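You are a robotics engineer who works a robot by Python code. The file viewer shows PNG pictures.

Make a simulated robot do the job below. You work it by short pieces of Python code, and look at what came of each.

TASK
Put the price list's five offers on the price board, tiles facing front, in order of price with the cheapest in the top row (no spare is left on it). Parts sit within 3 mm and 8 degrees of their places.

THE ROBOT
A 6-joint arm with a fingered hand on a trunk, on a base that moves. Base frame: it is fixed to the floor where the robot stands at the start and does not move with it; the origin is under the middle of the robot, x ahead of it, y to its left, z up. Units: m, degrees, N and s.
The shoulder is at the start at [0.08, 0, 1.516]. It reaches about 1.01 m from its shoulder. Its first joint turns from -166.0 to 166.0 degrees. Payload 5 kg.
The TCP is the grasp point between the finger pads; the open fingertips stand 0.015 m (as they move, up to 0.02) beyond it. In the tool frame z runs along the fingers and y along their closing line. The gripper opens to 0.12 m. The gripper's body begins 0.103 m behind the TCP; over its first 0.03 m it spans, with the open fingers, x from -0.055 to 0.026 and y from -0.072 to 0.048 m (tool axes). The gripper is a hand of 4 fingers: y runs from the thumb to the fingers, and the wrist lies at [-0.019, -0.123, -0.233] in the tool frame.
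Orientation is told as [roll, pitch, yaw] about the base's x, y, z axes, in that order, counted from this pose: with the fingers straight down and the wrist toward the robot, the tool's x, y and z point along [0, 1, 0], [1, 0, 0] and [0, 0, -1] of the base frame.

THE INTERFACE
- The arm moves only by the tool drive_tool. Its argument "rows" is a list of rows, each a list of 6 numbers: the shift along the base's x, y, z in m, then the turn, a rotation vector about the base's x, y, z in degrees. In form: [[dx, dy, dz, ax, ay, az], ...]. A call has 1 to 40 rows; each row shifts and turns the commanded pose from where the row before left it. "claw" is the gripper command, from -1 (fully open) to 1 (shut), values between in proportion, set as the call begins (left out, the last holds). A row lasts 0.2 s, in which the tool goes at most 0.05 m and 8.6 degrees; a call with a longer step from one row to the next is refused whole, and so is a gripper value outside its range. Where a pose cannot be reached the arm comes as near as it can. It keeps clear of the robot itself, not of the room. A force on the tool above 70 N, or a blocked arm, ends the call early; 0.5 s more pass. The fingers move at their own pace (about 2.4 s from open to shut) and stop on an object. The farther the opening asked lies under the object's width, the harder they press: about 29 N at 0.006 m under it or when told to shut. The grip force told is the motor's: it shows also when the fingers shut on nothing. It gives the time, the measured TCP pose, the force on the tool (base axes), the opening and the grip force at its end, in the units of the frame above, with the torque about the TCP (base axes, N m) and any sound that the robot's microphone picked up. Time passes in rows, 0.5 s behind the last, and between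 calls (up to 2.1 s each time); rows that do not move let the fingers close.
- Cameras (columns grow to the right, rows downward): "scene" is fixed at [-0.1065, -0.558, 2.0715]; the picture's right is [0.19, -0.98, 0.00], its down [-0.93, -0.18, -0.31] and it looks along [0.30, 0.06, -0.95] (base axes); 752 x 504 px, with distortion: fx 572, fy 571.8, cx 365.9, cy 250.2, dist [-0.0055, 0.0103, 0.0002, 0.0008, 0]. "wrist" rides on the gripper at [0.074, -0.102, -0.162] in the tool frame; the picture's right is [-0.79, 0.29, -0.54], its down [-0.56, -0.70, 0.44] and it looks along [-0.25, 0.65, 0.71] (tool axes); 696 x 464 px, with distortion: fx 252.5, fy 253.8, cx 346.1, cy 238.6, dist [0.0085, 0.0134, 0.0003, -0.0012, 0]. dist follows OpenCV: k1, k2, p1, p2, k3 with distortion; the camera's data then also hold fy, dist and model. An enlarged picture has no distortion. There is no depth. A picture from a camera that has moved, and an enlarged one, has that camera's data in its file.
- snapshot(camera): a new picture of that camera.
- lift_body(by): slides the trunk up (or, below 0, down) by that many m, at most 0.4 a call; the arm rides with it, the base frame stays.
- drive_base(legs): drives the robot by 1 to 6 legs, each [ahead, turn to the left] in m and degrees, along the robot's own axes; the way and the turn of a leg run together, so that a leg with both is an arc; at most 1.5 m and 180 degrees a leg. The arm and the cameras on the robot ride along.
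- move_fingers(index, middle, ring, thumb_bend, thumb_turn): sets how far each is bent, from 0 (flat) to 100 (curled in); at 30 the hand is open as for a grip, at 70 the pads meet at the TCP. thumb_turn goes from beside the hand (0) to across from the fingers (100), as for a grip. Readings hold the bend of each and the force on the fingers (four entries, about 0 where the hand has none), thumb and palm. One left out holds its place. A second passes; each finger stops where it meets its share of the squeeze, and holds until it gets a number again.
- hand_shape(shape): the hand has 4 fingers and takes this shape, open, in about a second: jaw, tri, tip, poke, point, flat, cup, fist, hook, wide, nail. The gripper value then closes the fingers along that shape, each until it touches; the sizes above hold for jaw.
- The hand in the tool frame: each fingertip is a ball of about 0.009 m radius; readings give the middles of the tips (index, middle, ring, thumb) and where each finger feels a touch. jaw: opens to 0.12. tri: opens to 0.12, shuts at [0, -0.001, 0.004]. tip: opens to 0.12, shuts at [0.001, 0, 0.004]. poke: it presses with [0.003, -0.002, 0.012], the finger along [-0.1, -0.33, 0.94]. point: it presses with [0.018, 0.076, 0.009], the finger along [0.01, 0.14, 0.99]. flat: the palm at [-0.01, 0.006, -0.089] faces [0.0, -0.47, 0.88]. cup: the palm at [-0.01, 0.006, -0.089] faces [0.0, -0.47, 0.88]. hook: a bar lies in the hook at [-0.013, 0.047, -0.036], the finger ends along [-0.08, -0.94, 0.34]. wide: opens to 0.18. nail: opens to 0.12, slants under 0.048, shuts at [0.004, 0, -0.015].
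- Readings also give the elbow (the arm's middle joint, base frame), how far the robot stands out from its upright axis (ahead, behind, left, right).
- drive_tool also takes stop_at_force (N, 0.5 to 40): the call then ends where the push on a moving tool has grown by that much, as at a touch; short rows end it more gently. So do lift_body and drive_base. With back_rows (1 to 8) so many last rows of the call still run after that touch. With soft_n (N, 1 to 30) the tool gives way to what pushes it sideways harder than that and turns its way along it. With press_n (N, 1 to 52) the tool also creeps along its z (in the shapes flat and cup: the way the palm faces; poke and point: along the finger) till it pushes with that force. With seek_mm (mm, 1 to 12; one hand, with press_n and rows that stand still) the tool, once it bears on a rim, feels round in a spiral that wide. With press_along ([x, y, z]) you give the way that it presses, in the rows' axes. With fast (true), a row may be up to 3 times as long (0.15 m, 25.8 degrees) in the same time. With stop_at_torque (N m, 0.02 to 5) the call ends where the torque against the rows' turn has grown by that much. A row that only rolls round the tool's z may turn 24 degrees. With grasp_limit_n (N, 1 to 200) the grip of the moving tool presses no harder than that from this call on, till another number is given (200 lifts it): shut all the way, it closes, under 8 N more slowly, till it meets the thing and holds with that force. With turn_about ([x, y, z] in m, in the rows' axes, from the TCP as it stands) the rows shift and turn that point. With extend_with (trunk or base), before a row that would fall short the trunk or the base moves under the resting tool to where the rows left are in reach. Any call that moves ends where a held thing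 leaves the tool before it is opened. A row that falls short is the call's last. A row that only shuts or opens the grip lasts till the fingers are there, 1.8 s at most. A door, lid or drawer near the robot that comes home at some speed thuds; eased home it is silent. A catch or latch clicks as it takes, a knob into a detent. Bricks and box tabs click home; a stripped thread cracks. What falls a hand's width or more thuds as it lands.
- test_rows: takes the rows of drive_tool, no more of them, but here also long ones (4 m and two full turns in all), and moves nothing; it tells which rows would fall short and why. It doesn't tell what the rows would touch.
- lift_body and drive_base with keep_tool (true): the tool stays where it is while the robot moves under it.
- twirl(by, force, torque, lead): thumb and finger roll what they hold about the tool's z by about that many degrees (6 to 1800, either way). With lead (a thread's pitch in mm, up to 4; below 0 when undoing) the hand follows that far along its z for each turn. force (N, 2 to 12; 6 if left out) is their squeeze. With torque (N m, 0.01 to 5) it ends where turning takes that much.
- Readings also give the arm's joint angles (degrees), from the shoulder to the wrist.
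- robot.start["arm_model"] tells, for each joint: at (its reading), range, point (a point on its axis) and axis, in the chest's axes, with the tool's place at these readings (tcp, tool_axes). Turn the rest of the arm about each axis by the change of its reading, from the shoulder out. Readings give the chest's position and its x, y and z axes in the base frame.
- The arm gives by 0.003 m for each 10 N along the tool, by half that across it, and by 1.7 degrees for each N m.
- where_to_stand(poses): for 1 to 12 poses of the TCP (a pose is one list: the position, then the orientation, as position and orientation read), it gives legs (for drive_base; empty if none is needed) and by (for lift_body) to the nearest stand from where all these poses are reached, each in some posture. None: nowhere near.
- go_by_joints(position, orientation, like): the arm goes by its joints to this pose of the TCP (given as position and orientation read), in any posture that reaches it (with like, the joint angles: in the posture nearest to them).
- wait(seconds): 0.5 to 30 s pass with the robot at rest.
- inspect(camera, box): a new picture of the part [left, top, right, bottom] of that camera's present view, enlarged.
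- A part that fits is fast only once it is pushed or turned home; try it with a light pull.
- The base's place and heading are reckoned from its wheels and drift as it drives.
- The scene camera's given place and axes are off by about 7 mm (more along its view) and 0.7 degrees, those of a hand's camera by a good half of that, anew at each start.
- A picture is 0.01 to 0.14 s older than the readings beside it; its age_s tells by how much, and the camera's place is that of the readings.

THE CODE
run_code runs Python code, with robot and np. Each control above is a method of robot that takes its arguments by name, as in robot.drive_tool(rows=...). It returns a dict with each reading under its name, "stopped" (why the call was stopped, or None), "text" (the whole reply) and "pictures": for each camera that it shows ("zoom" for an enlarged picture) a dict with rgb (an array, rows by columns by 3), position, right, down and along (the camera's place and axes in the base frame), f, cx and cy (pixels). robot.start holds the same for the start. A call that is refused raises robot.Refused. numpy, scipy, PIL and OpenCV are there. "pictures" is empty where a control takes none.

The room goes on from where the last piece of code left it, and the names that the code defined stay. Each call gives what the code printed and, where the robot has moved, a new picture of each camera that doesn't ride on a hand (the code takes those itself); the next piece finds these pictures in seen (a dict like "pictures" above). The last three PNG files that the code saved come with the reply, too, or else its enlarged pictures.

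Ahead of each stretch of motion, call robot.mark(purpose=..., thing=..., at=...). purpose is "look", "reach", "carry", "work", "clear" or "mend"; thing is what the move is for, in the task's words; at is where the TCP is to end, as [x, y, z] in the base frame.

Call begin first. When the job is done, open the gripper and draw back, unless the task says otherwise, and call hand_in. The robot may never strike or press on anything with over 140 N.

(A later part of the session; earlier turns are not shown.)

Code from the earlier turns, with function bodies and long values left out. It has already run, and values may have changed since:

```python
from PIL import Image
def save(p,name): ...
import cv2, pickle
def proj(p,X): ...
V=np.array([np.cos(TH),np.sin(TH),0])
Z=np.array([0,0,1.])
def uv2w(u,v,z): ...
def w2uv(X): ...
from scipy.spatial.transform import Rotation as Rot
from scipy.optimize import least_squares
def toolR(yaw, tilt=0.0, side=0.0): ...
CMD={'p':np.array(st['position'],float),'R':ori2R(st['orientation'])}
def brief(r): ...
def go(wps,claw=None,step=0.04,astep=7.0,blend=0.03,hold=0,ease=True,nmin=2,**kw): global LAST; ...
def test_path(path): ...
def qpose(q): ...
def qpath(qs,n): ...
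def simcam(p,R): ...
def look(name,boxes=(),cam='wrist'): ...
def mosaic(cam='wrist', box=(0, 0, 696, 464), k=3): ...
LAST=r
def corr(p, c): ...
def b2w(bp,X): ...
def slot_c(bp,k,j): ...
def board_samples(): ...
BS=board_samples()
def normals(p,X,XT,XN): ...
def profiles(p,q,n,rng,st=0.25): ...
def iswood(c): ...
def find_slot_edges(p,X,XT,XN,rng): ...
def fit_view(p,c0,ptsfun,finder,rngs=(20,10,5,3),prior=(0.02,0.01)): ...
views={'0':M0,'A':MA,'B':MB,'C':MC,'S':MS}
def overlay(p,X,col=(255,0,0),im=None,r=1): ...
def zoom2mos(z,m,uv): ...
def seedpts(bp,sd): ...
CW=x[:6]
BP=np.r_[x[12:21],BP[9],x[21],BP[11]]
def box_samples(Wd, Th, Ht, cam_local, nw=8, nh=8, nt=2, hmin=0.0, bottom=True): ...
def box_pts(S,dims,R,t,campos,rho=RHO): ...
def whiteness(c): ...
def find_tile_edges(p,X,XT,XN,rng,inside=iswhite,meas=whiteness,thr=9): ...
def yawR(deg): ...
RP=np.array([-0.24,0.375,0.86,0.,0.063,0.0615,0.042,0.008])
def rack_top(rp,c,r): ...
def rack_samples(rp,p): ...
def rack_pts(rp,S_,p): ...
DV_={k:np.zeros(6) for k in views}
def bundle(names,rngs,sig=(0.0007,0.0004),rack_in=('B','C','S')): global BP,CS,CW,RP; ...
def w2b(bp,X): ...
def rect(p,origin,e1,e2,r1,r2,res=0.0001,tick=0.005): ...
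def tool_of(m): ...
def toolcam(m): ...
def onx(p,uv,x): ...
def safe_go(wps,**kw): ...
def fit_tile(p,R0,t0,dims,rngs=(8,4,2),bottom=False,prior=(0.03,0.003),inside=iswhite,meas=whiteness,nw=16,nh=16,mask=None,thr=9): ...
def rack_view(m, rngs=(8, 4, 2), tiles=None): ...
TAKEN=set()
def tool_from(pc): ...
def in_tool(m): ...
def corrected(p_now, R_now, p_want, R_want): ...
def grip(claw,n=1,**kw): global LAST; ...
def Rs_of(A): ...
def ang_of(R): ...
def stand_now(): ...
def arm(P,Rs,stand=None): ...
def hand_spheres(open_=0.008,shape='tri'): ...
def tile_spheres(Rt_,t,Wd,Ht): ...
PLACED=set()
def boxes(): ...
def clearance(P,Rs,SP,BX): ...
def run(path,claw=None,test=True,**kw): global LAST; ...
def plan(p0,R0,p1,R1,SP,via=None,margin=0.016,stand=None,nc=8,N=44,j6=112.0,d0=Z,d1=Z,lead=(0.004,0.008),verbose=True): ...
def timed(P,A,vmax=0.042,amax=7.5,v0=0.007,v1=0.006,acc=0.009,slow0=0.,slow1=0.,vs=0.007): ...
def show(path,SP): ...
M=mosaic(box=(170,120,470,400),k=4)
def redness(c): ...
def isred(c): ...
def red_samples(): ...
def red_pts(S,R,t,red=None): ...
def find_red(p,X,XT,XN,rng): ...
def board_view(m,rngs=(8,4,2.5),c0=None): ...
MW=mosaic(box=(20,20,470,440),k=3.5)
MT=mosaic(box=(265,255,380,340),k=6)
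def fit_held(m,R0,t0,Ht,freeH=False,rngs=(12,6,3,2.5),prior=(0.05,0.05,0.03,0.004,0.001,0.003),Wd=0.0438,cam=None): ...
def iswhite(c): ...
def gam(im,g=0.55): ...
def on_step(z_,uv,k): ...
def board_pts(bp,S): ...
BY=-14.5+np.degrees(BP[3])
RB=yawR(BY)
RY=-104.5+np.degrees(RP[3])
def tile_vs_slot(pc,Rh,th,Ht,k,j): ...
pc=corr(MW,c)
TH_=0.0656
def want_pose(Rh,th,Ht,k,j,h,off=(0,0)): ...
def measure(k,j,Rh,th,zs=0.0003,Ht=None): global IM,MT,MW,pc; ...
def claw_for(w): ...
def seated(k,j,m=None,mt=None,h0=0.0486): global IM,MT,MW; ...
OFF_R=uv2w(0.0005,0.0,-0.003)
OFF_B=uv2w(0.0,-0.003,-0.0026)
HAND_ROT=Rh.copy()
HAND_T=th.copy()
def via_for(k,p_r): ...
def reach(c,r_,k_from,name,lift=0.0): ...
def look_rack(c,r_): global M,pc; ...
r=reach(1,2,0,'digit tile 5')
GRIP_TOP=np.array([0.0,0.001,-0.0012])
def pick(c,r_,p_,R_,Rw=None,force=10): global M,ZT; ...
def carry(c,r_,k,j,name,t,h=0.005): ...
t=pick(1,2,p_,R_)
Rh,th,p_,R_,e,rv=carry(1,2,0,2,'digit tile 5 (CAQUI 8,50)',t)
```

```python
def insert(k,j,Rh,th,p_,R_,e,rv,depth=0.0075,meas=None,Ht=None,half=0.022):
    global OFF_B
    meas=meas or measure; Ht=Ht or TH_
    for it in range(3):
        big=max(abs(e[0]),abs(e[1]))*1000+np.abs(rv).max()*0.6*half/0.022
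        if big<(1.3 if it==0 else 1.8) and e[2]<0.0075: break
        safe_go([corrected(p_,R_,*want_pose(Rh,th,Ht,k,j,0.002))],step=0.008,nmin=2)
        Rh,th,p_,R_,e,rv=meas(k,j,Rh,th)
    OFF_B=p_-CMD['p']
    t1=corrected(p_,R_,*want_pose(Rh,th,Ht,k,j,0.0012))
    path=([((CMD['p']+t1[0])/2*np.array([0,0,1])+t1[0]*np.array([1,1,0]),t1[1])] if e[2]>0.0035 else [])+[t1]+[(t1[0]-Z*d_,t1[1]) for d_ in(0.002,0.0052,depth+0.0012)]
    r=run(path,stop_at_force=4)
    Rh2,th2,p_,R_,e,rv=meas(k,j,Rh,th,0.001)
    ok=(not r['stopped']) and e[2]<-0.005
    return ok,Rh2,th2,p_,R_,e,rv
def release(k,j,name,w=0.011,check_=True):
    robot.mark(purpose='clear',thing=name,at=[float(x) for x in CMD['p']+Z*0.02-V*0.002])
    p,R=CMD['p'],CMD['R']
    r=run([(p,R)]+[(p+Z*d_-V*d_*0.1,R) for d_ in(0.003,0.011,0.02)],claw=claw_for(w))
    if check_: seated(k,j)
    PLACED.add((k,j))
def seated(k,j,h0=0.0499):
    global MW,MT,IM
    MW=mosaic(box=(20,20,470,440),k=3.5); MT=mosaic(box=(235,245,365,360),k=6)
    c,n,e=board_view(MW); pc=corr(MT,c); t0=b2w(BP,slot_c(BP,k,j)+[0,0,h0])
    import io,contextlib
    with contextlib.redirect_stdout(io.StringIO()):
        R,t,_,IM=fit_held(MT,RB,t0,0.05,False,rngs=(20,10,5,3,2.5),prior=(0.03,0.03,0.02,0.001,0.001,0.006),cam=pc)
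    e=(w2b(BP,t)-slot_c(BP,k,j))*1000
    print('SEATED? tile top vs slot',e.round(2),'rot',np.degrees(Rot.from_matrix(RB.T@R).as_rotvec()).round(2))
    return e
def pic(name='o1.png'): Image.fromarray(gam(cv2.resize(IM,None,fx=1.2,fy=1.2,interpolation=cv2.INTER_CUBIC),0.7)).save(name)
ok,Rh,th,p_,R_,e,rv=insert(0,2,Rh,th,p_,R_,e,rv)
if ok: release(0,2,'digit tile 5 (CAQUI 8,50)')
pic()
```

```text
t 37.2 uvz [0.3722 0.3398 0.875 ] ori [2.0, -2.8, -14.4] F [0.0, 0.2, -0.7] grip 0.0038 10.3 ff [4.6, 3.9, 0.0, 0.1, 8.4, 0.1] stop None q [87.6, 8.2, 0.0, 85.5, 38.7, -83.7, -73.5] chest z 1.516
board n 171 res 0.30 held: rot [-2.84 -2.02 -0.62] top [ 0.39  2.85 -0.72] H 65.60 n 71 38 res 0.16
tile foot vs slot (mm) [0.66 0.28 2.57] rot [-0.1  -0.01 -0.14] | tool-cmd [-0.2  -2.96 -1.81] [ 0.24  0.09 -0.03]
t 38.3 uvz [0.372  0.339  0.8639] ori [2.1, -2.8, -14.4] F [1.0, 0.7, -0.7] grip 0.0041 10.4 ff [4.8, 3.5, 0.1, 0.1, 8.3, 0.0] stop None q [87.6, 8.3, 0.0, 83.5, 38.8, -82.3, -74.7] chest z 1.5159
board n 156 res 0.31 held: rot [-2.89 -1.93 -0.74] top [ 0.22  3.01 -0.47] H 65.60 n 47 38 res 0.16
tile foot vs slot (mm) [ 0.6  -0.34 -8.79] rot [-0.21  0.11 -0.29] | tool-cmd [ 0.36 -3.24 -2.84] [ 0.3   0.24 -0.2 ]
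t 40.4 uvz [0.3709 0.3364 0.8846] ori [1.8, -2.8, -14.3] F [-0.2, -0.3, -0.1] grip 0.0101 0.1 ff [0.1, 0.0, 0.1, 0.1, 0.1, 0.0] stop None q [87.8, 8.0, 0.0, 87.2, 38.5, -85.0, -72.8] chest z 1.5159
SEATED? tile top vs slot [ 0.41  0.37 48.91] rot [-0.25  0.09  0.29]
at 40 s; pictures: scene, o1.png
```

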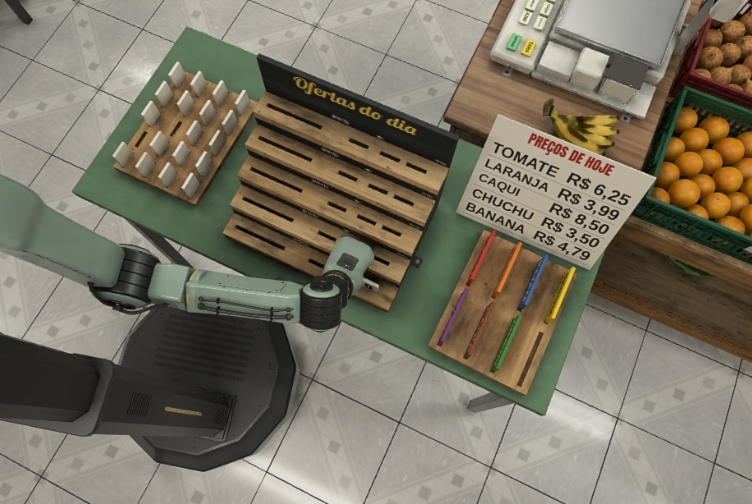

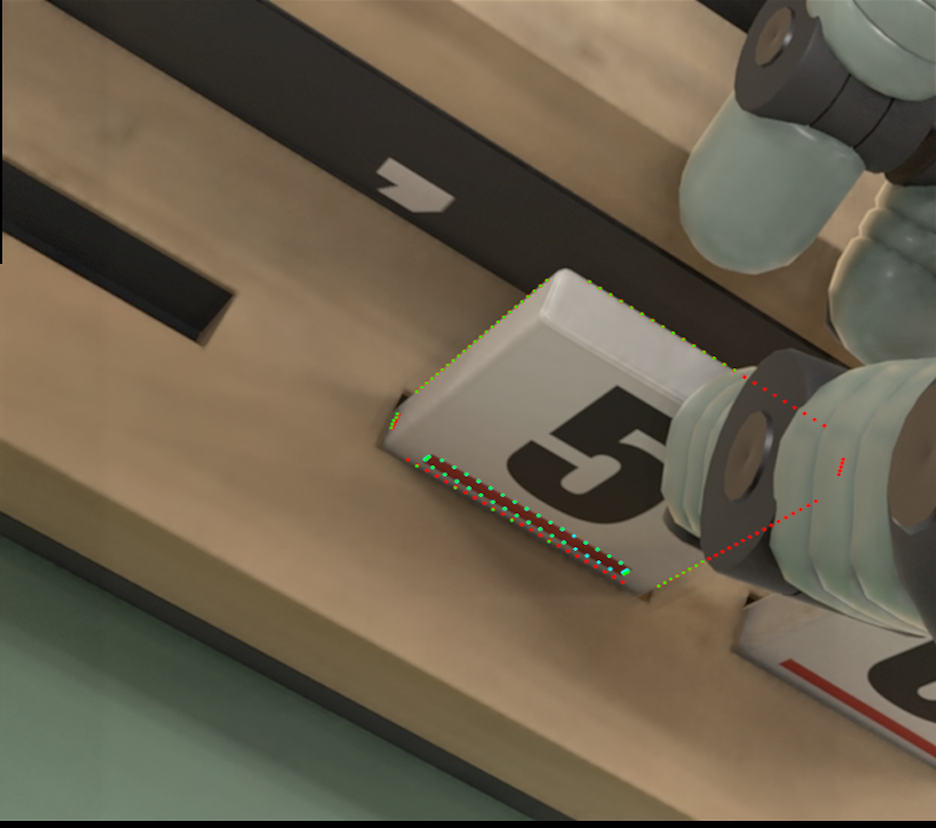

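```python
HIST=[(HAND_ROT.copy(),HAND_T.copy()),(Rh.copy(),th.copy())]
def upd():
    global HAND_ROT,HAND_T
    HAND_ROT=Rot.from_matrix(np.array([h[0] for h in HIST])).mean().as_matrix(); HAND_T=np.mean([h[1] for h in HIST],0)
upd()
def cycle(c,r_,k,j,digit,offer,k_from,Rw=None):
    global OFF_R,Rh,th,p_,R_,e,rv,MPICK
    reach(c,r_,k_from,'digit tile %s'%digit)
    p_,R_,n,res=look_rack(c,r_); MPICK=M; assert n>20 and res<0.5
    OFF_R=0.5*(OFF_R+p_-CMD['p'])
    t=pick(c,r_,p_,R_,Rw)
    name='digit tile %s (%s)'%(digit,offer)
    Rh,th,p_,R_,e,rv=carry(c,r_,k,j,name,t); HIST.append((Rh.copy(),th.copy())); upd()
    assert e[2]>0.001 and np.abs(e[:2]).max()<0.008 and np.abs(rv).max()<8
    ok,Rh,th,p_,R_,e,rv=insert(k,j,Rh,th,p_,R_,e,rv)
    if ok: release(k,j,name)
    else: print('NOT IN')
    pic(); return ok
cycle(1,3,0,1,'8','CAQUI 8,50',0)
```

```text
plan: len 0.67 worst short 0.0000 J2min -13 J6max 108.8 J1 -17..88 Dmax 0.694 zmax 0.992
t 45.0 uvz [-0.1882  0.5715  0.8697] ori [0.0, -0.2, -104.9] F [-0.6, 0.8, -0.5] grip 0.0267 0.0 ff [0.0, 0.0, 0.0, 0.0, 0.1, 0.1] stop None q [-17.2, 27.5, 0.0, 57.2, -31.9, -104.3, 119.4] chest z 1.516
rack n 116 res 0.10 dc [0.8 0.1 0.6] tile top in tool [ 1.71  1.12 19.7 ] tool-cmd [ 0.28 -1.69 -3.1 ] [-0.23  0.12 -0.13]
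t 46.1 uvz [-0.1887  0.573   0.8485] ori [0.2, -0.7, -105.9] F [-0.4, 0.1, -0.5] grip 0.0267 0.1 ff [0.1, 0.0, 0.1, 0.0, 0.0, 0.0] stop None q [-17.1, 29.9, 0.0, 49.2, -31.4, -100.1, 123.2] chest z 1.516
t 47.8 uvz [-0.1885  0.5726  0.8487] ori [0.2, -0.7, -105.9] F [-0.3, -0.5, 0.1] grip 0.003 10.2 ff [5.6, 3.8, 0.0, 0.1, 9.2, 0.0] stop None q [-17.1, 29.9, 0.0, 49.3, -31.4, -100.2, 123.2] chest z 1.5159
  bend [68.0, 68.0, 98.0, 69.0, 100.0] tips [[0.012, 0.0096, 0.005], [-0.0107, 0.0122, 0.0036], [-0.0333, -0.008, -0.0709], [-0.0003, -0.0123, 0.0034]]
at grip: n 98 res 0.10 top in tool [-1.53  1.27 -1.78]
plan: len 0.63 worst short 0.0002 J2min -13 J6max 107.8 J1 -17..84 Dmax 0.703 zmax 0.995
t 52.6 uvz [0.297  0.34   0.8762] ori [1.0, -2.6, -15.4] F [0.2, 0.5, 0.3] grip 0.0026 10.2 ff [5.5, 3.8, 0.1, 0.0, 9.3, 0.0] stop None q [83.7, -2.6, 0.0, 98.3, 37.3, -81.7, -68.9] chest z 1.516
board n 141 res 0.16 held: rot [-2.11 -1.74  2.9 ] top [-1.49  2.18 -1.16] H 65.60 n 69 31 res 0.12
tile foot vs slot (mm) [1.13 0.81 3.42] rot [ 0.58 -0.73  2.3 ] | tool-cmd [ 0.17 -2.86 -3.08] [-0.   -0.04  0.15]
t 53.5 uvz [0.2982 0.3403 0.8745] ori [1.6, -1.9, -17.8] F [-0.1, -0.7, 0.4] grip 0.0026 10.2 ff [5.4, 3.8, 0.0, 0.0, 9.3, 0.0] stop None q [83.2, -2.9, 0.0, 98.8, 35.9, -80.7, -65.9] chest z 1.5159
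board n 134 res 0.17 held: rot [-2.15 -1.73  2.88] top [-1.57  2.34 -0.92] H 65.60 n 77 31 res 0.13
tile foot vs slot (mm) [ 0.49 -0.24  1.98] rot [-0.33 -0.12 -0.16] | tool-cmd [ 0.44 -2.88 -2.85] [-0.05  0.28  0.01]
t 54.6 uvz [0.2967 0.3405 0.8653] ori [1.9, -2.3, -17.8] F [0.0, -0.1, 0.2] grip 0.0025 10.3 ff [5.3, 3.5, 0.0, 0.0, 9.0, 0.0] stop None q [83.5, -2.9, 0.0, 97.1, 36.7, -79.6, -67.2] chest z 1.516
board n 125 res 0.21 held: rot [-2.57 -1.93  3.35] top [-1.73  3.06 -0.12] H 65.60 n 48 31 res 0.12
tile foot vs slot (mm) [-0.07  0.66 -7.65] rot [-0.3  -0.1   0.38] | tool-cmd [ 0.08 -2.61 -2.23] [ 0.01  0.13 -0.09]
t 56.7 uvz [0.2977 0.3359 0.8853] ori [1.8, -2.3, -17.9] F [-1.2, 0.4, 0.3] grip 0.0107 0.0 ff [0.0, 0.1, 0.0, 0.1, 0.1, 0.0] stop None q [84.0, -3.1, 0.0, 100.6, 36.5, -82.5, -65.6] chest z 1.5159
SEATED? tile top vs slot [-0.05  0.39 49.05] rot [-0.29  0.06  0.01]
at 57 s; pictures: scene, o1.png
```

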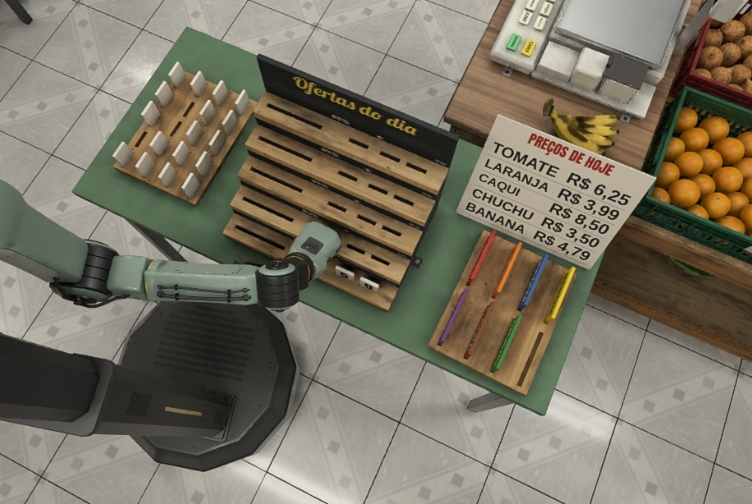

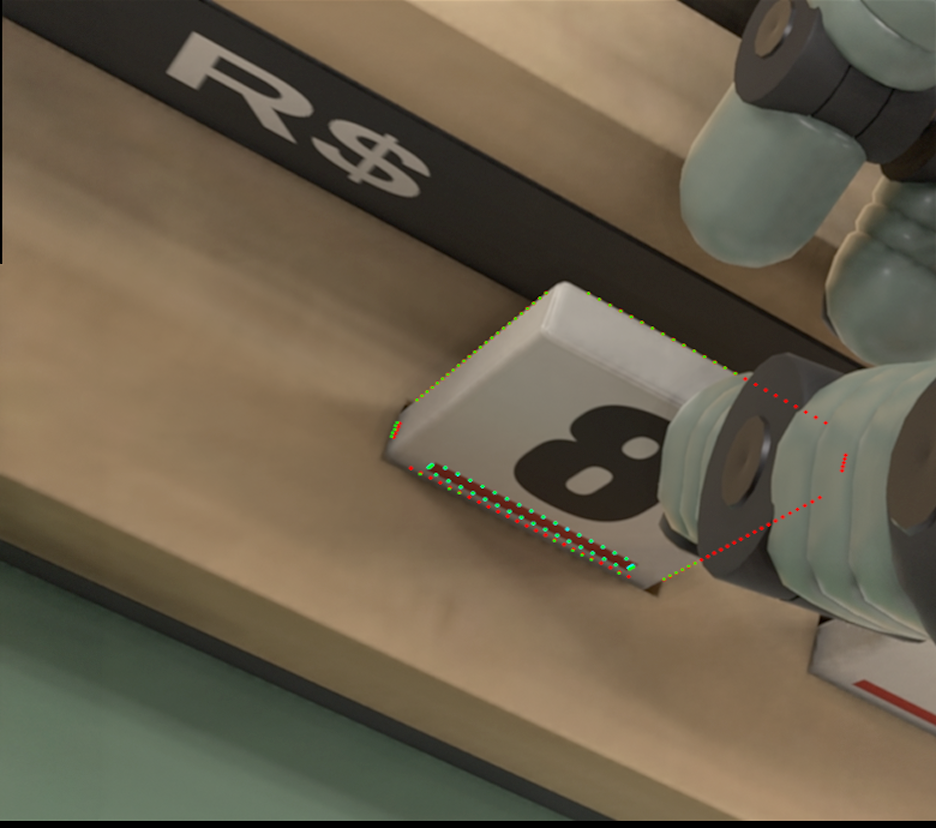

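```python
for k in[(2,4),(2,3),(3,1),(1,1),(1,0),(0,4),(0,3),(3,2),(1,4)]:
    out=[]
    for zc in(1.561,1.516,1.46,1.436):
        P_=np.array([rack_top(RP,*k)+Z*dz for dz in(0.003,0.018)]); a=arm(P_,np.array([toolR(RY-1.5,1.0)]*2),(np.array([0.08,0,zc]),0.))
        out.append('D %.3f J6 %.0f'%(a['D'].max(),a['J6'].max()))
    print(k,' | '.join(out))
for k in[(3,4),(3,3),(2,2)]:
    out=[]
    for zc in(1.561,1.516,1.46,1.436):
        P_=np.array([rack_top(RP,*k)+Z*dz for dz in(0.003,0.018)]); a=arm(P_,np.array([toolR(RY,35)]*2),(np.array([0.08,0,zc]),0.))
        out.append('D %.3f J6 %.0f'%(a['D'].max(),a['J6'].max()))
    print('tilted',k,' | '.join(out))
# long edges: riser foot (black above, wood below) and the wood's lower front edge
LE=np.array([0.028,-0.028,-0.0215])
LS=np.array([(k,kind,u) for k in range(5) for kind in(0,1) for u in np.arange(-0.22,0.185,0.012)])
def line_pts(le,S):
    k=S[:,0]; kind=S[:,1]
    X=np.c_[S[:,2],k*BP[4]+np.where(kind==0,le[0],le[1]),k*BP[5]+np.where(kind==0,0,le[2])]
    No=np.where(kind[:,None]==0,np.array([0,-1,0.]),np.array([0,0,1.]))
    return b2w(BP,X),b2w(BP,X+[0.001,0,0]),b2w(BP,X+No*0.001)
for nm in('0','A','E'):
    p=corr(views[nm],CW+DV_[nm]); le=LE.copy()
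    for rng in(6,3):
        good,mm,n=find_slot_edges(p,*line_pts(le,LS),rng)
        s=least_squares(lambda x:np.r_[((proj(p,line_pts(x,LS[good])[0])-mm[good])*n[good]).sum(1),(x[1]+0.028)/0.002],le,x_scale=.001,loss='cauchy',f_scale=0.5); le=s.x
    print(nm,le*1000,good.sum(),np.median(np.abs(s.fun)))
```

```text
(2, 4) D 0.759 J6 82 | D 0.731 J6 95 | D 0.700 J6 105 | D 0.687 J6 109
(2, 3) D 0.716 J6 96 | D 0.686 J6 104 | D 0.652 J6 112 | D 0.639 J6 115
(3, 1) D 0.618 J6 104 | D 0.584 J6 110 | D 0.544 J6 117 | D 0.527 J6 120
(1, 1) D 0.665 J6 109 | D 0.633 J6 116 | D 0.596 J6 124 | D 0.581 J6 127
(1, 0) D 0.634 J6 113 | D 0.600 J6 120 | D 0.561 J6 128 | D 0.545 J6 132
(0, 4) D 0.807 J6 87 | D 0.782 J6 89 | D 0.752 J6 99 | D 0.740 J6 105
(0, 3) D 0.767 J6 86 | D 0.740 J6 101 | D 0.708 J6 111 | D 0.696 J6 115
(3, 2) D 0.656 J6 100 | D 0.624 J6 106 | D 0.586 J6 114 | D 0.571 J6 117
(1, 4) D 0.781 J6 83 | D 0.754 J6 91 | D 0.723 J6 104 | D 0.711 J6 108
tilted (3, 4) D 0.844 J6 100 | D 0.813 J6 101 | D 0.777 J6 103 | D 0.762 J6 103
tilted (3, 3) D 0.806 J6 100 | D 0.773 J6 102 | D 0.735 J6 111 | D 0.719 J6 114
tilted (2, 2) D 0.795 J6 106 | D 0.763 J6 107 | D 0.724 J6 120 | D 0.708 J6 123
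0 [ 27.6324 -28.3953 -21.6797] 292 0.05292707467002787
A [ 27.6565 -28.0535 -21.6297] 160 0.05409650564875321
E [ 27.7465 -28.0439 -21.4285] 129 0.08181147989309984
at 57 s; pictures: none, as the robot has not moved
```

```python
LE=np.array([0.0277,-0.0281,-0.02155])
def board_view(m,rngs=(8,4,2.5),c0=None):
    keep=np.array([(int(a),int(b)) not in PLACED for a,b in BS[:,:2]])
    def pts():
        a=board_pts(BP,BS[keep]); b=line_pts(LE,LS); return tuple(np.vstack([x,y]) for x,y in zip(a,b))
    c,good,mm,n,res=fit_view(m,CW if c0 is None else c0,pts,find_slot_edges,rngs=rngs,prior=(0.002,0.001))
    return c,good.sum(),np.median(np.abs(res))
seated(0,1)
cycle(2,4,1,2,'2','TOMATE 6,25',0)
```

```text
SEATED? tile top vs slot [-0.02  0.32 48.98] rot [-0.31  0.05 -0.01]
plan: len 0.61 worst short 0.0001 J2min -13 J6max 103.5 J1 -8..84 Dmax 0.716 zmax 1.018
t 61.2 uvz [-0.1221  0.6352  0.8693] ori [0.2, 0.0, -104.9] F [0.6, -0.3, 0.1] grip 0.0264 0.1 ff [0.0, 0.0, 0.1, 0.0, 0.0, 0.0] stop None q [-8.2, 33.0, 0.0, 47.8, -33.9, -96.0, 114.1] chest z 1.516
rack n 44 res 0.09 dc [ 0.9 -0.1 -0.5] tile top in tool [-0.56 -1.08 19.94] tool-cmd [ 2.48 -0.34 -2.91] [-0.03 -0.12 -0.16]
t 62.5 uvz [-0.1242  0.6347  0.8488] ori [-0.1, -0.8, -105.8] F [0.0, -0.4, 0.7] grip 0.0264 0.0 ff [0.1, 0.0, 0.1, 0.0, 0.1, 0.0] stop None q [-8.6, 36.1, 0.0, 38.2, -33.8, -91.9, 118.7] chest z 1.5159
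t 64.0 uvz [-0.1243  0.6343  0.8488] ori [-0.1, -0.8, -105.8] F [1.0, 0.0, -0.1] grip 0.0015 8.8 ff [3.2, 5.1, 0.0, 0.1, 8.4, 0.1] stop None q [-8.6, 36.1, 0.0, 38.4, -33.7, -91.9, 118.6] chest z 1.5159
  bend [67.0, 68.0, 97.0, 70.0, 100.0] tips [[0.0108, 0.0123, 0.0047], [-0.0111, 0.011, 0.0043], [-0.0329, -0.0078, -0.0685], [0.0002, -0.0115, 0.0039]]
at grip: n 36 res 0.09 top in tool [ 0.35  1.96 -0.79]
plan: len 0.66 worst short 0.0000 J2min -8 J6max 104.0 J1 -9..80 Dmax 0.725 zmax 1.043
t 68.9 uvz [0.3721 0.3951 0.9283] ori [1.5, -2.6, -16.3] F [-0.3, -0.1, 0.1] grip 0.0018 9.7 ff [4.4, 5.6, 0.0, 0.0, 10.0, 0.1] stop None q [80.6, 10.4, 0.0, 91.7, 35.8, -84.8, -61.4] chest z 1.516
board n 296 res 0.34 held: rot [-2.75 -0.11 -3.01] top [ 0.03  3.33 -0.2 ] H 65.60 n 78 40 res 0.14
tile foot vs slot (mm) [-0.54  0.12  5.48] rot [-0.29  1.54 -4.56] | tool-cmd [ 1.32 -3.65 -2.15] [ 0.25 -0.1  -0.13]
t 69.6 uvz [0.3709 0.3948 0.9243] ori [-0.5, -3.0, -11.9] F [-0.3, -0.6, -0.2] grip 0.0018 10.0 ff [4.4, 5.5, 0.0, 0.0, 9.9, 0.0] stop None q [80.6, 10.6, 0.0, 90.9, 36.7, -85.4, -66.6] chest z 1.5159
board n 313 res 0.31 held: rot [-2.76 -0.11 -3.04] top [ 0.01  3.35 -0.15] H 65.60 n 79 40 res 0.15
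tile foot vs slot (mm) [0.15 0.49 2.11] rot [ 0.06 -0.38 -0.15] | tool-cmd [ 1.01 -3.26 -2.  ] [-0.14 -0.06 -0.25]
t 70.7 uvz [0.3706 0.3943 0.9152] ori [0.1, -2.8, -11.8] F [0.5, 0.5, -0.3] grip 0.0018 10.0 ff [4.4, 5.6, 0.0, 0.0, 9.9, 0.0] stop None q [80.7, 10.7, 0.0, 89.0, 36.8, -84.5, -67.5] chest z 1.5159
board n 295 res 0.33 held: rot [-2.88 -0.25 -3.08] top [-0.07  3.6   0.19] H 65.60 n 49 40 res 0.14
tile foot vs slot (mm) [-0.31 -0.35 -8.65] rot [-0.26 -0.08 -0.05] | tool-cmd [ 0.55 -3.57 -2.81] [-0.04  0.07 -0.25]
t 72.8 uvz [0.3708 0.3925 0.9343] ori [0.0, -2.8, -11.8] F [-0.5, 0.3, 0.6] grip 0.0091 0.0 ff [0.0, 0.0, 0.0, 0.1, 0.0, 0.0] stop None q [81.0, 10.8, 0.0, 92.3, 36.7, -87.3, -65.7] chest z 1.5159
SEATED? tile top vs slot [-0.14  0.45 49.13] rot [-0.28  0.   -1.15]
at 73 s; pictures: scene, o1.png
```

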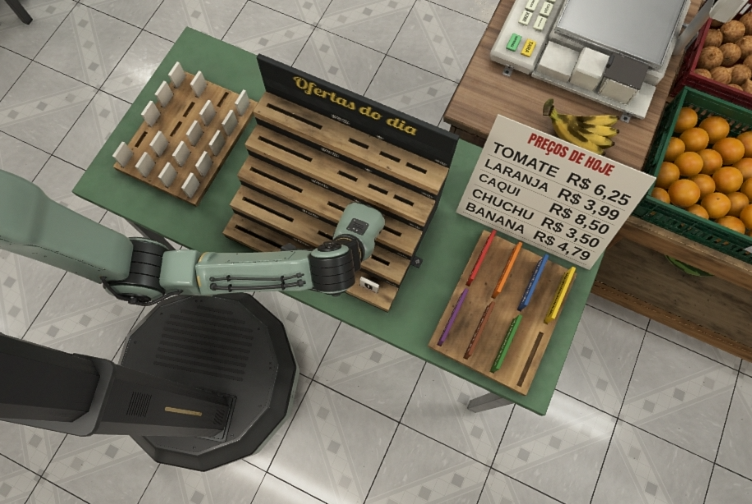

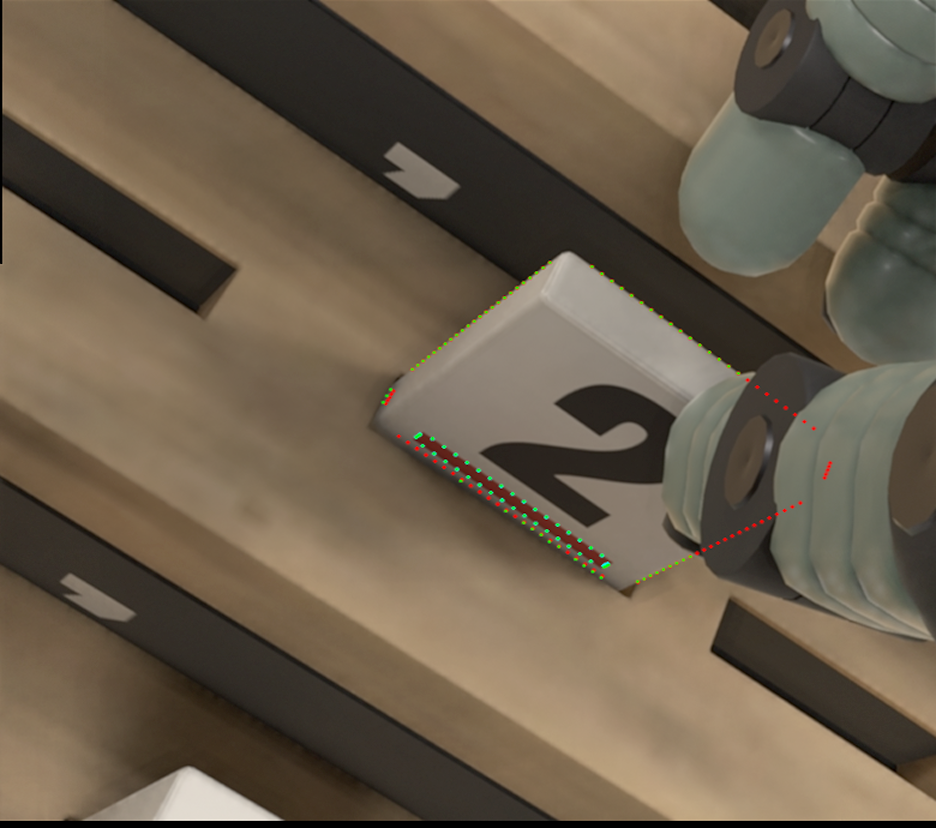

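```python
def pick(c,r_,p_,R_,Rw=None,force=10):
    global ZT,M
    Rw=toolR(RY-0.5,1.5) if Rw is None else Rw
    pw=rack_top(RP,c,r_)-Rw@GRIP_TOP
    tgt=corrected(p_,R_,pw,Rw); assert np.linalg.norm((tgt[0]-CMD['p'])[:2])<0.008
    safe_go([tgt],step=0.014,nmin=3)
    r=grip(1,grasp_limit_n=force); tp=np.array(r['fingertips'])
    assert r['finger forces'][4]>0.6*force and tp[:2,1].mean()-tp[3,1]>0.0205, 'no tile in the pinch'
    TAKEN.add((c,r_))
    M=mosaic(box=(60,60,470,420),k=3.5); cc,n,e=rack_view(M); p2,R2=tool_from(corr(M,cc)); t=R2.T@(rack_top(RP,c,r_)-p2)
    print('at grip: n',n,'res %.2f'%e,'top in tool',(t*1000).round(2)); ZT=t[2]
    return t
GRIP_TOP=np.array([0.0,0.0015,-0.0012])
cycle(2,3,1,1,'6','TOMATE 6,25',1)
```

```text
plan: len 0.60 worst short 0.0000 J2min -11 J6max 107.0 J1 -11..81 Dmax 0.670 zmax 1.009
t 77.2 uvz [-0.1248  0.5702  0.8702] ori [0.2, -0.2, -104.7] F [0.8, 0.7, 0.1] grip 0.0269 0.3 ff [0.0, 0.0, 0.0, 0.0, 0.0, 0.0] stop None q [-11.2, 21.9, 0.0, 66.3, -34.0, -103.7, 112.3] chest z 1.516
rack n 58 res 0.10 dc [0.7 1.5 0.8] tile top in tool [ 0.36  1.74 20.29] tool-cmd [ 1.16 -1.03 -2.5 ] [-0.13 -0.19  0.05]
t 78.5 uvz [-0.126   0.5725  0.8475] ori [-0.5, -1.5, -105.3] F [0.1, 0.1, 0.3] grip 0.0269 0.0 ff [0.1, 0.1, 0.1, 0.1, 0.0, 0.0] stop None q [-11.6, 24.0, 0.0, 58.7, -34.1, -100.7, 115.7] chest z 1.5159
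t 79.8 uvz [-0.1259  0.5723  0.848 ] ori [-0.5, -1.5, -105.3] F [0.2, 0.0, -0.1] grip 0.0013 10.3 ff [2.0, 1.0, 0.1, 0.0, 2.9, 0.0] stop None q [-11.6, 24.0, 0.0, 58.8, -34.0, -100.7, 115.7] chest z 1.516
  bend [68.0, 68.0, 95.0, 69.0, 100.0] tips [[0.0116, 0.0098, 0.005], [-0.0123, 0.0105, 0.0055], [-0.0335, -0.0076, -0.0662], [-0.0005, -0.0139, 0.0038]]
Traceback (most recent call last):
  File "code46", line 15, in <module>
    cycle(2,3,1,1,'6','TOMATE 6,25',1)
    ~~~~~^^^^^^^^^^^^^^^^^^^^^^^^^^^^^
  File "code43", line 12, in cycle
    t=pick(c,r_,p_,R_,Rw)
  File "code46", line 9, in pick
    assert r['finger forces'][4]>0.6*force and tp[:2,1].mean()-tp[3,1]>0.0205, 'no tile in the pinch'
           ^^^^^^^^^^^^^^^^^^^^^^^^^^^^^^^^^^^^^^^^^^^^^^^^^^^^^^^^^^^^^^^^^^
AssertionError: no tile in the pinch
at 80 s; pictures: scene, 545_zoom.png, 546_zoom.png, 547_zoom.png
```

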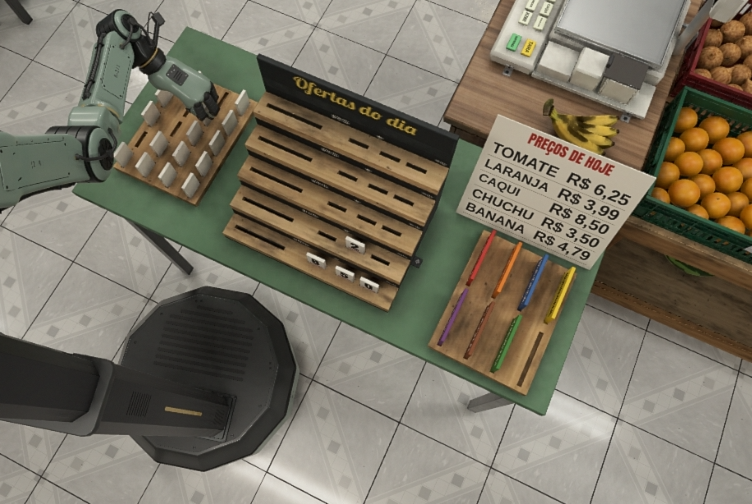

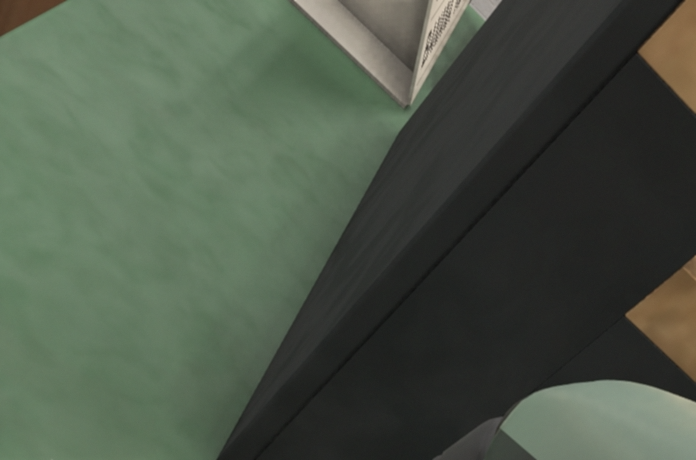

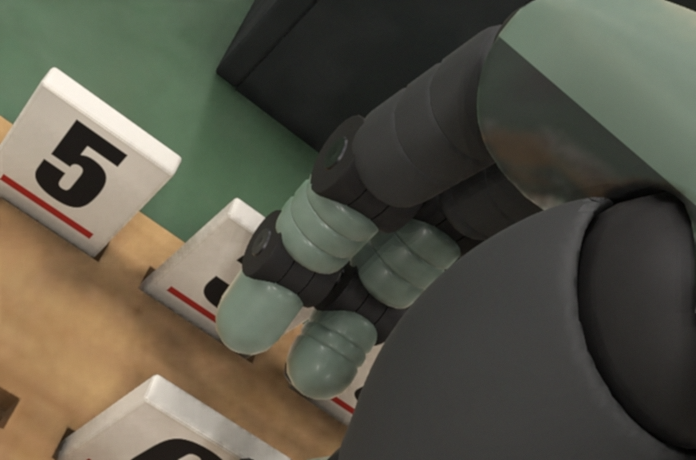

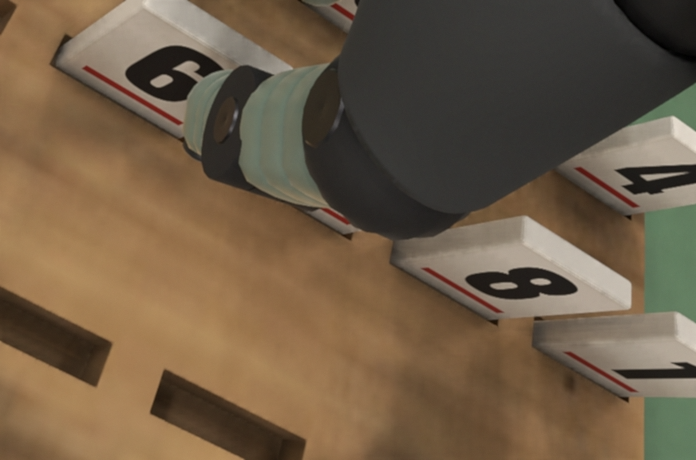

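```python
def hold_check(force=10):
    global LAST
    for i in range(3):
        if LAST['finger forces'][4]>0.6*force: break
        LAST=robot.wait(seconds=0.5); brief(LAST)
    tp=np.array(LAST['fingertips'])
    assert LAST['finger forces'][4]>0.6*force and tp[:2,1].mean()-tp[3,1]>0.0205, 'no tile in the pinch'
def at_grip(c,r_):
    global M
    TAKEN.add((c,r_))
    M=mosaic(box=(60,60,470,420),k=3.5); cc,n,e=rack_view(M); p2,R2=tool_from(corr(M,cc)); t=R2.T@(rack_top(RP,c,r_)-p2)
    print('at grip: n',n,'res %.2f'%e,'top in tool',(t*1000).round(2)); return t
def pick(c,r_,p_,R_,Rw=None,force=10):
    Rw=toolR(RY-0.5,1.5) if Rw is None else Rw
    pw=rack_top(RP,c,r_)-Rw@GRIP_TOP
    tgt=corrected(p_,R_,pw,Rw); assert np.linalg.norm((tgt[0]-CMD['p'])[:2])<0.008
    safe_go([tgt],step=0.014,nmin=3)
    grip(1,n=2,grasp_limit_n=force); hold_check(force)
    return at_grip(c,r_)
def finish(c,r_,k,j,name,t,depth=0.007):
    global Rh,th,p_,R_,e,rv
    Rh,th,p_,R_,e,rv=carry(c,r_,k,j,name,t); HIST.append((Rh.copy(),th.copy())); upd()
    assert e[2]>0.001 and np.abs(e[:2]).max()<0.008 and np.abs(rv).max()<8
    ok,Rh,th,p_,R_,e,rv=insert(k,j,Rh,th,p_,R_,e,rv,depth)
    if ok: release(k,j,name)
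    else: print('NOT IN')
    pic(); return ok
def cycle(c,r_,k,j,digit,offer,k_from,Rw=None):
    global OFF_R,MPICK
    reach(c,r_,k_from,'digit tile %s'%digit)
    p_,R_,n,res=look_rack(c,r_); MPICK=M; assert n>20 and res<0.5
    OFF_R=0.5*(OFF_R+p_-CMD['p'])
    t=pick(c,r_,p_,R_,Rw)
    return finish(c,r_,k,j,'digit tile %s (%s)'%(digit,offer),t)
hold_check(); t=at_grip(2,3); finish(2,3,1,1,'digit tile 6 (TOMATE 6,25)',t)
```

```text
t 80.3 uvz [-0.1258  0.5724  0.8478] ori [-0.5, -1.4, -105.3] F [-0.1, -0.5, 0.9] grip 0.0011 9.9 ff [6.7, 4.1, 0.1, 0.1, 10.4, 0.0] stop None q [-11.6, 24.0, 0.0, 58.7, -34.1, -100.7, 115.7] chest z 1.516
at grip: n 49 res 0.09 top in tool [-0.31  2.55 -2.22]
plan: len 0.54 worst short 0.0001 J2min -13 J6max 105.9 J1 -12..76 Dmax 0.680 zmax 0.999
t 84.7 uvz [0.2991 0.3963 0.9249] ori [0.7, -2.5, -15.3] F [0.6, 0.3, -0.2] grip 0.0004 10.3 ff [6.1, 4.2, 0.0, 0.1, 10.3, 0.1] stop None q [75.8, 1.2, 0.0, 102.6, 34.2, -83.6, -58.0] chest z 1.516
board n 294 res 0.30 held: rot [-0.71 -0.78  4.88] top [-0.09  1.55 -1.74] H 65.60 n 75 29 res 0.12
tile foot vs slot (mm) [0.05 1.4  3.83] rot [ 1.77 -0.16  4.38] | tool-cmd [ 1.19 -2.98 -2.98] [-0.23  0.15 -0.16]
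t 85.5 uvz [0.2969 0.3967 0.9243] ori [0.9, -0.7, -19.6] F [0.4, -0.8, 1.0] grip 0.0004 10.1 ff [6.0, 4.3, 0.1, 0.0, 10.4, 0.0] stop None q [74.3, 0.6, 0.0, 103.7, 30.7, -82.2, -52.6] chest z 1.516
board n 268 res 0.31 held: rot [-0.76 -0.76  4.92] top [-0.15  1.67 -1.56] H 65.60 n 75 29 res 0.13
tile foot vs slot (mm) [-0.84  0.16  2.22] rot [-0.12  0.16  0.13] | tool-cmd [ 0.46 -2.8  -2.58] [-0.08  0.21 -0.06]
t 86.6 uvz [0.2993 0.3959 0.9149] ori [0.9, -0.7, -19.6] F [0.1, -0.1, 0.2] grip 0.0001 9.6 ff [6.2, 4.7, 0.1, 0.0, 10.6, 0.0] stop None q [74.4, 0.4, 0.0, 102.3, 30.9, -80.8, -53.6] chest z 1.516
board n 271 res 0.34 held: rot [-1.5  -0.91  4.96] top [-0.33  2.31 -0.77] H 65.60 n 46 29 res 0.11
tile foot vs slot (mm) [-0.25 -0.43 -8.31] rot [-0.8   0.02  0.21] | tool-cmd [ 0.02 -2.95 -3.11] [0.06 0.22 0.11]
t 88.7 uvz [0.2989 0.3921 0.9345] ori [0.8, -0.8, -19.4] F [-0.2, 0.2, 0.1] grip 0.0114 0.1 ff [0.0, 0.0, 0.0, 0.0, 0.0, 0.0] stop None q [74.9, 0.7, 0.0, 105.4, 30.9, -84.0, -52.2] chest z 1.5159
SEATED? tile top vs slot [ 6.16 -0.98 52.41] rot [ 0.38  6.1  -0.1 ]
at 89 s; pictures: scene, o1.png
```

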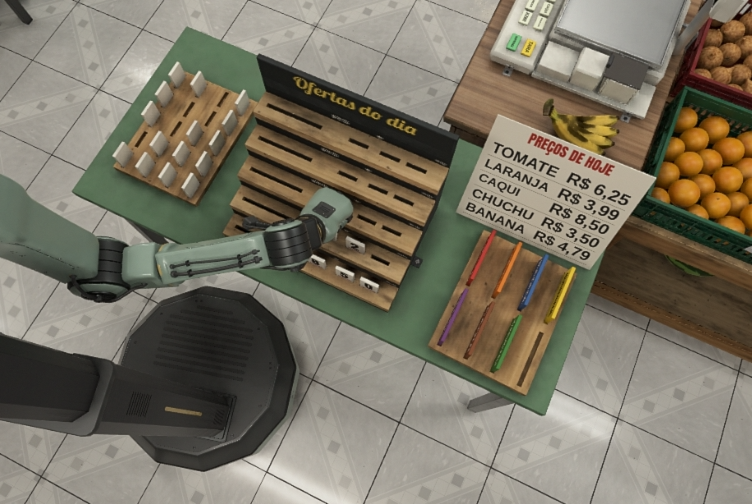

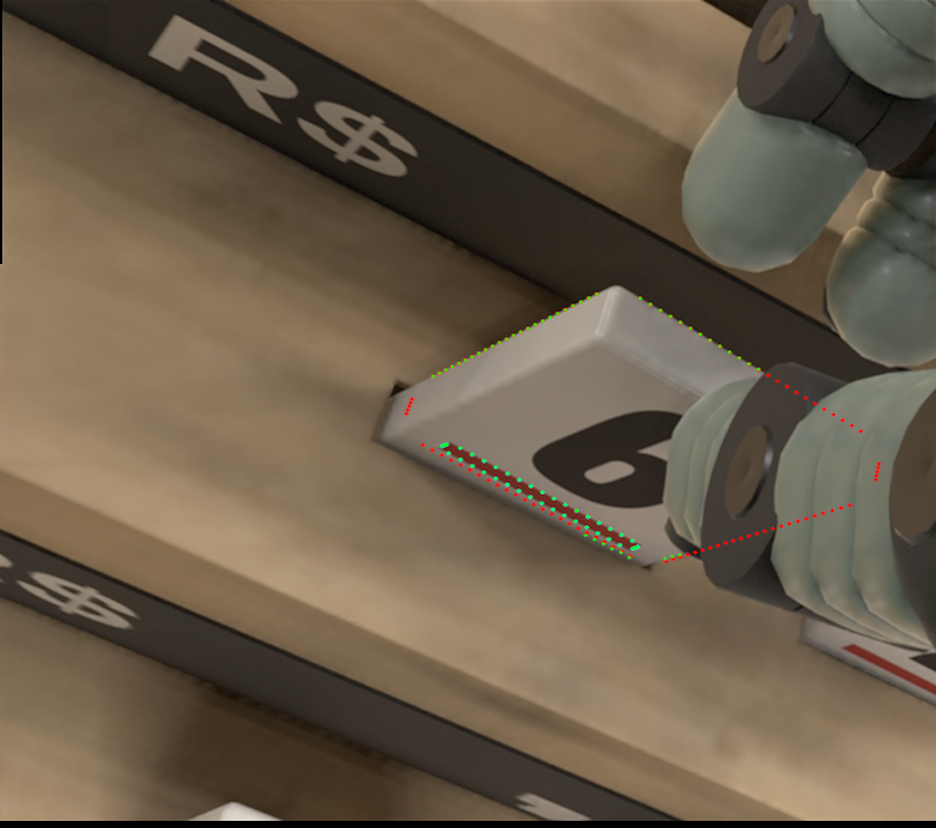

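```python
def press_home(k,j,name,e_mm,roll):
    # fingertips (index and middle) come down on the tile's top edge and level it
    c,n,res=board_view(MW); p_,R_=tool_from(corr(MW,c)); tp=np.array(LAST['fingertips']); mid=tp[:2].mean(0)
    Rw=toolR(BY,2.0)
    def at(u,z): return corrected(p_,R_,b2w(BP,slot_c(BP,k,j)+[u,0.0,z+0.009])-Rw@mid,Rw)
    u0=e_mm[0]/1000; z0=e_mm[2]/1000+0.011*abs(np.sin(np.radians(roll))); sh=-0.003*np.sign(roll)
    robot.mark(purpose='mend',thing=name,at=[float(x) for x in at(sh,0.049)[0]])
    a,b=at(u0+sh,z0+0.008),at(u0+sh,z0+0.002)
    path=[((CMD['p']+a[0])/2+Z*0.002,a[1]),a,b]+[at(sh+u0*(1-s),z0+(0.0485-z0)*s) for s in(0.,0.35,0.7,1.0)]
    r=run(path,stop_at_force=4); print(r.get('touch'),r['finger forces'])
    return r
r=press_home(1,1,'digit tile 6 (TOMATE 6,25)',np.array([6.16,-0.98,52.41]),6.1)
PLACED.discard((1,1)); seated(1,1); PLACED.add((1,1)); pic()
```

```text
STOPPED stopped in row 7: the force on the tool changed by as much as was asked; the commanded pose now lies on the row's line, as far along as the tool got
t 90.8 uvz [0.2997 0.3822 0.9237] ori [0.1, -2.2, -14.8] F [0.0, -0.4, 1.7] grip 0.0115 0.0 ff [0.1, 2.1, 0.0, 0.1, 0.0, 0.0] stop stopped in row 7: the force on the tool changed by as much as was asked; the commanded pose now lies on the row's line, as far along as the tool got q [77.3, 0.3, 0.0, 103.4, 34.4, -84.3, -60.1] chest z 1.5159
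[None, [-0.0128, 0.0102, 0.0138], None, None] [0.1, 2.1, 0.0, 0.1, 0.0, 0.0]
SEATED? tile top vs slot [ 1.31 -0.62 50.1 ] rot [ 0.3   1.33 -0.16]
at 91 s; pictures: scene, o1.png
```

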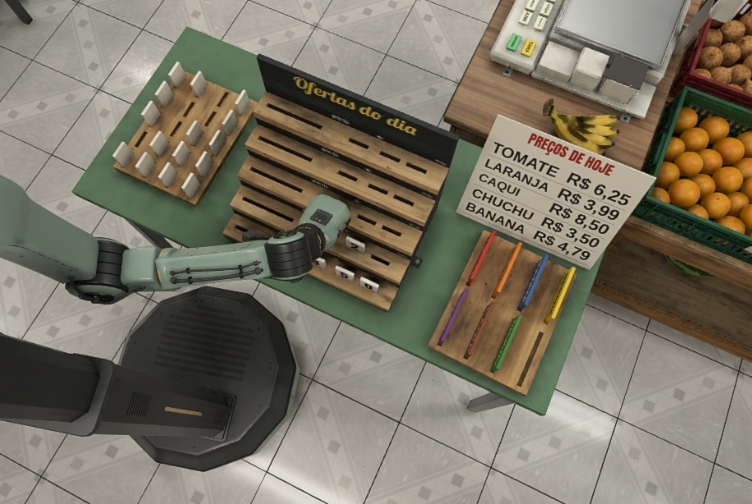

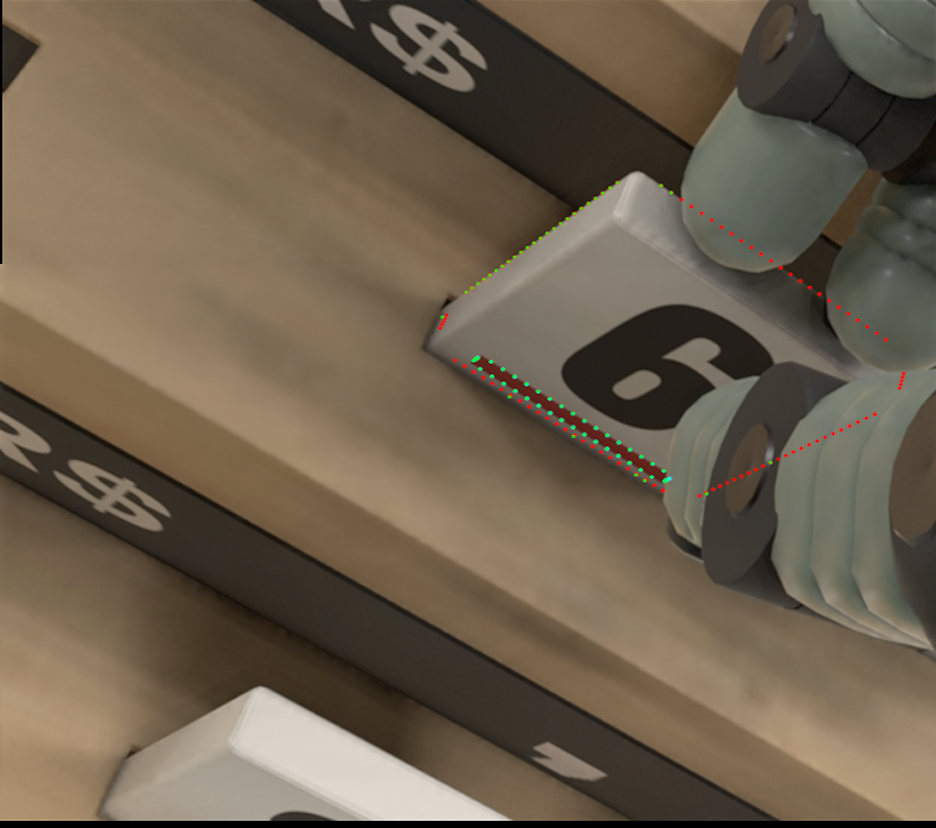

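```python
robot.mark(purpose='clear',thing='digit tile 6 (TOMATE 6,25)',at=[float(x) for x in CMD['p']+Z*0.016])
run([(CMD['p']+Z*d_,CMD['R']) for d_ in(0.003,0.010,0.016)])
PLACED.discard((1,1)); e6=seated(1,1); PLACED.add((1,1)); pic('o2.png')
if abs(e6[0])<1.5 and e6[2]<50.5: cycle(3,1,2,2,'7','BANANA 4,79',1)
```

```text
t 91.7 uvz [0.2998 0.3827 0.9382] ori [0.1, -2.1, -14.8] F [0.2, -0.8, 0.3] grip 0.011 0.1 ff [0.0, 0.1, 0.0, 0.0, 0.0, 0.1] stop None q [77.3, 0.6, 0.0, 105.7, 34.2, -86.4, -58.7] chest z 1.5159
SEATED? tile top vs slot [ 0.07 -0.09 49.43] rot [-0.2   0.01  0.62]
plan: len 0.41 worst short 0.0000 J2min -13 J6max 110.1 J1 -11..77 Dmax 0.566 zmax 0.972
t 95.6 uvz [-0.0625  0.4473  0.8689] ori [0.2, -0.1, -105.0] F [0.2, -0.4, 0.4] grip 0.0258 0.2 ff [0.1, 0.0, 0.0, 0.1, 0.0, 0.0] stop None q [-10.9, 1.0, 0.0, 94.4, -35.2, -109.6, 108.0] chest z 1.516
rack n 83 res 0.11 dc [0.1 0.7 1.2] tile top in tool [-1.2   2.37 19.3 ] tool-cmd [ 0.42  0.35 -3.24] [-0.1  -0.15 -0.23]
t 96.6 uvz [-0.0625  0.4472  0.8494] ori [-0.4, -1.2, -105.1] F [0.1, 0.3, -0.3] grip 0.0258 0.0 ff [0.0, 0.0, 0.0, 0.0, 0.0, 0.0] stop None q [-11.3, 1.6, 0.0, 89.8, -35.4, -107.4, 110.1] chest z 1.516
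t 98.5 uvz [-0.0623  0.4469  0.8495] ori [-0.4, -1.2, -105.1] F [0.1, -0.8, 0.5] grip 0.0025 10.1 ff [4.9, 4.8, 0.1, 0.0, 9.5, 0.0] stop None q [-11.3, 1.6, 0.0, 89.9, -35.4, -107.4, 110.1] chest z 1.5159
  bend [69.0, 70.0, 99.0, 68.0, 100.0] tips [[0.0119, 0.008, 0.0051], [-0.0124, 0.0104, 0.0053], [-0.033, -0.0079, -0.0726], [-0.0005, -0.0128, 0.0028]]
at grip: n 77 res 0.12 top in tool [-1.09  1.61 -0.64]
plan: len 0.50 worst short 0.0002 J2min -12 J6max 110.8 J1 -11..74 Dmax 0.574 zmax 0.998
t 102.7 uvz [0.3699 0.4522 0.9788] ori [1.0, -2.2, -16.1] F [0.2, -0.5, 0.0] grip 0.0024 9.7 ff [4.7, 4.8, 0.1, 0.0, 9.4, 0.0] stop None q [73.7, 14.8, 0.0, 94.3, 32.7, -86.9, -52.4] chest z 1.516
board n 278 res 0.34 held: rot [-2.13 -0.03  0.14] top [-0.74  1.05 -0.23] H 65.60 n 77 38 res 0.13
tile foot vs slot (mm) [-2.92  0.3   5.62] rot [-0.06  1.01 -1.2 ] | tool-cmd [-0.91 -1.22 -1.82] [ 0.1   0.08 -0.11]
t 103.6 uvz [0.37   0.4529 0.9745] ori [0.0, -2.0, -15.2] F [-0.1, -0.2, -1.0] grip 0.0024 10.2 ff [4.7, 4.8, 0.0, 0.1, 9.5, 0.0] stop None q [73.6, 14.7, 0.0, 94.0, 32.5, -86.3, -54.0] chest z 1.516
board n 277 res 0.33 held: rot [-2.23  0.03  0.26] top [-0.81  1.22  0.  ] H 65.60 n 61 38 res 0.15
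tile foot vs slot (mm) [-0.6  -0.25  1.2 ] rot [-0.27  0.08 -0.08] | tool-cmd [-1.5  -1.34 -2.39] [ 0.16  0.24 -0.32]
t 104.7 uvz [0.3708 0.4512 0.9669] ori [-0.4, -2.3, -15.2] F [-0.4, -0.3, 1.2] grip 0.0029 10.6 ff [5.3, 4.1, 0.0, 0.1, 9.4, 0.0] stop None q [73.8, 14.3, 0.0, 93.1, 32.6, -85.0, -55.0] chest z 1.5159
board n 268 res 0.32 held: rot [-2.3   1.33  0.3 ] top [-1.41  1.62  0.39] H 65.60 n 49 38 res 0.15
tile foot vs slot (mm) [ 0.29 -0.28 -6.59] rot [-0.12  0.98 -0.03] | tool-cmd [-0.7  -1.89 -1.63] [-0.13  0.38 -0.42]
t 106.7 uvz [0.3711 0.4507 0.9872] ori [-0.5, -2.3, -15.2] F [-0.8, 0.3, 0.1] grip 0.01 0.0 ff [0.0, 0.0, 0.0, 0.1, 0.0, 0.0] stop None q [73.8, 14.7, 0.0, 95.9, 32.5, -87.6, -53.4] chest z 1.5159
SEATED? tile top vs slot [ 0.7   0.5  49.16] rot [-0.35  0.11  0.96]
at 107 s; pictures: scene, o2.png, o1.png
```

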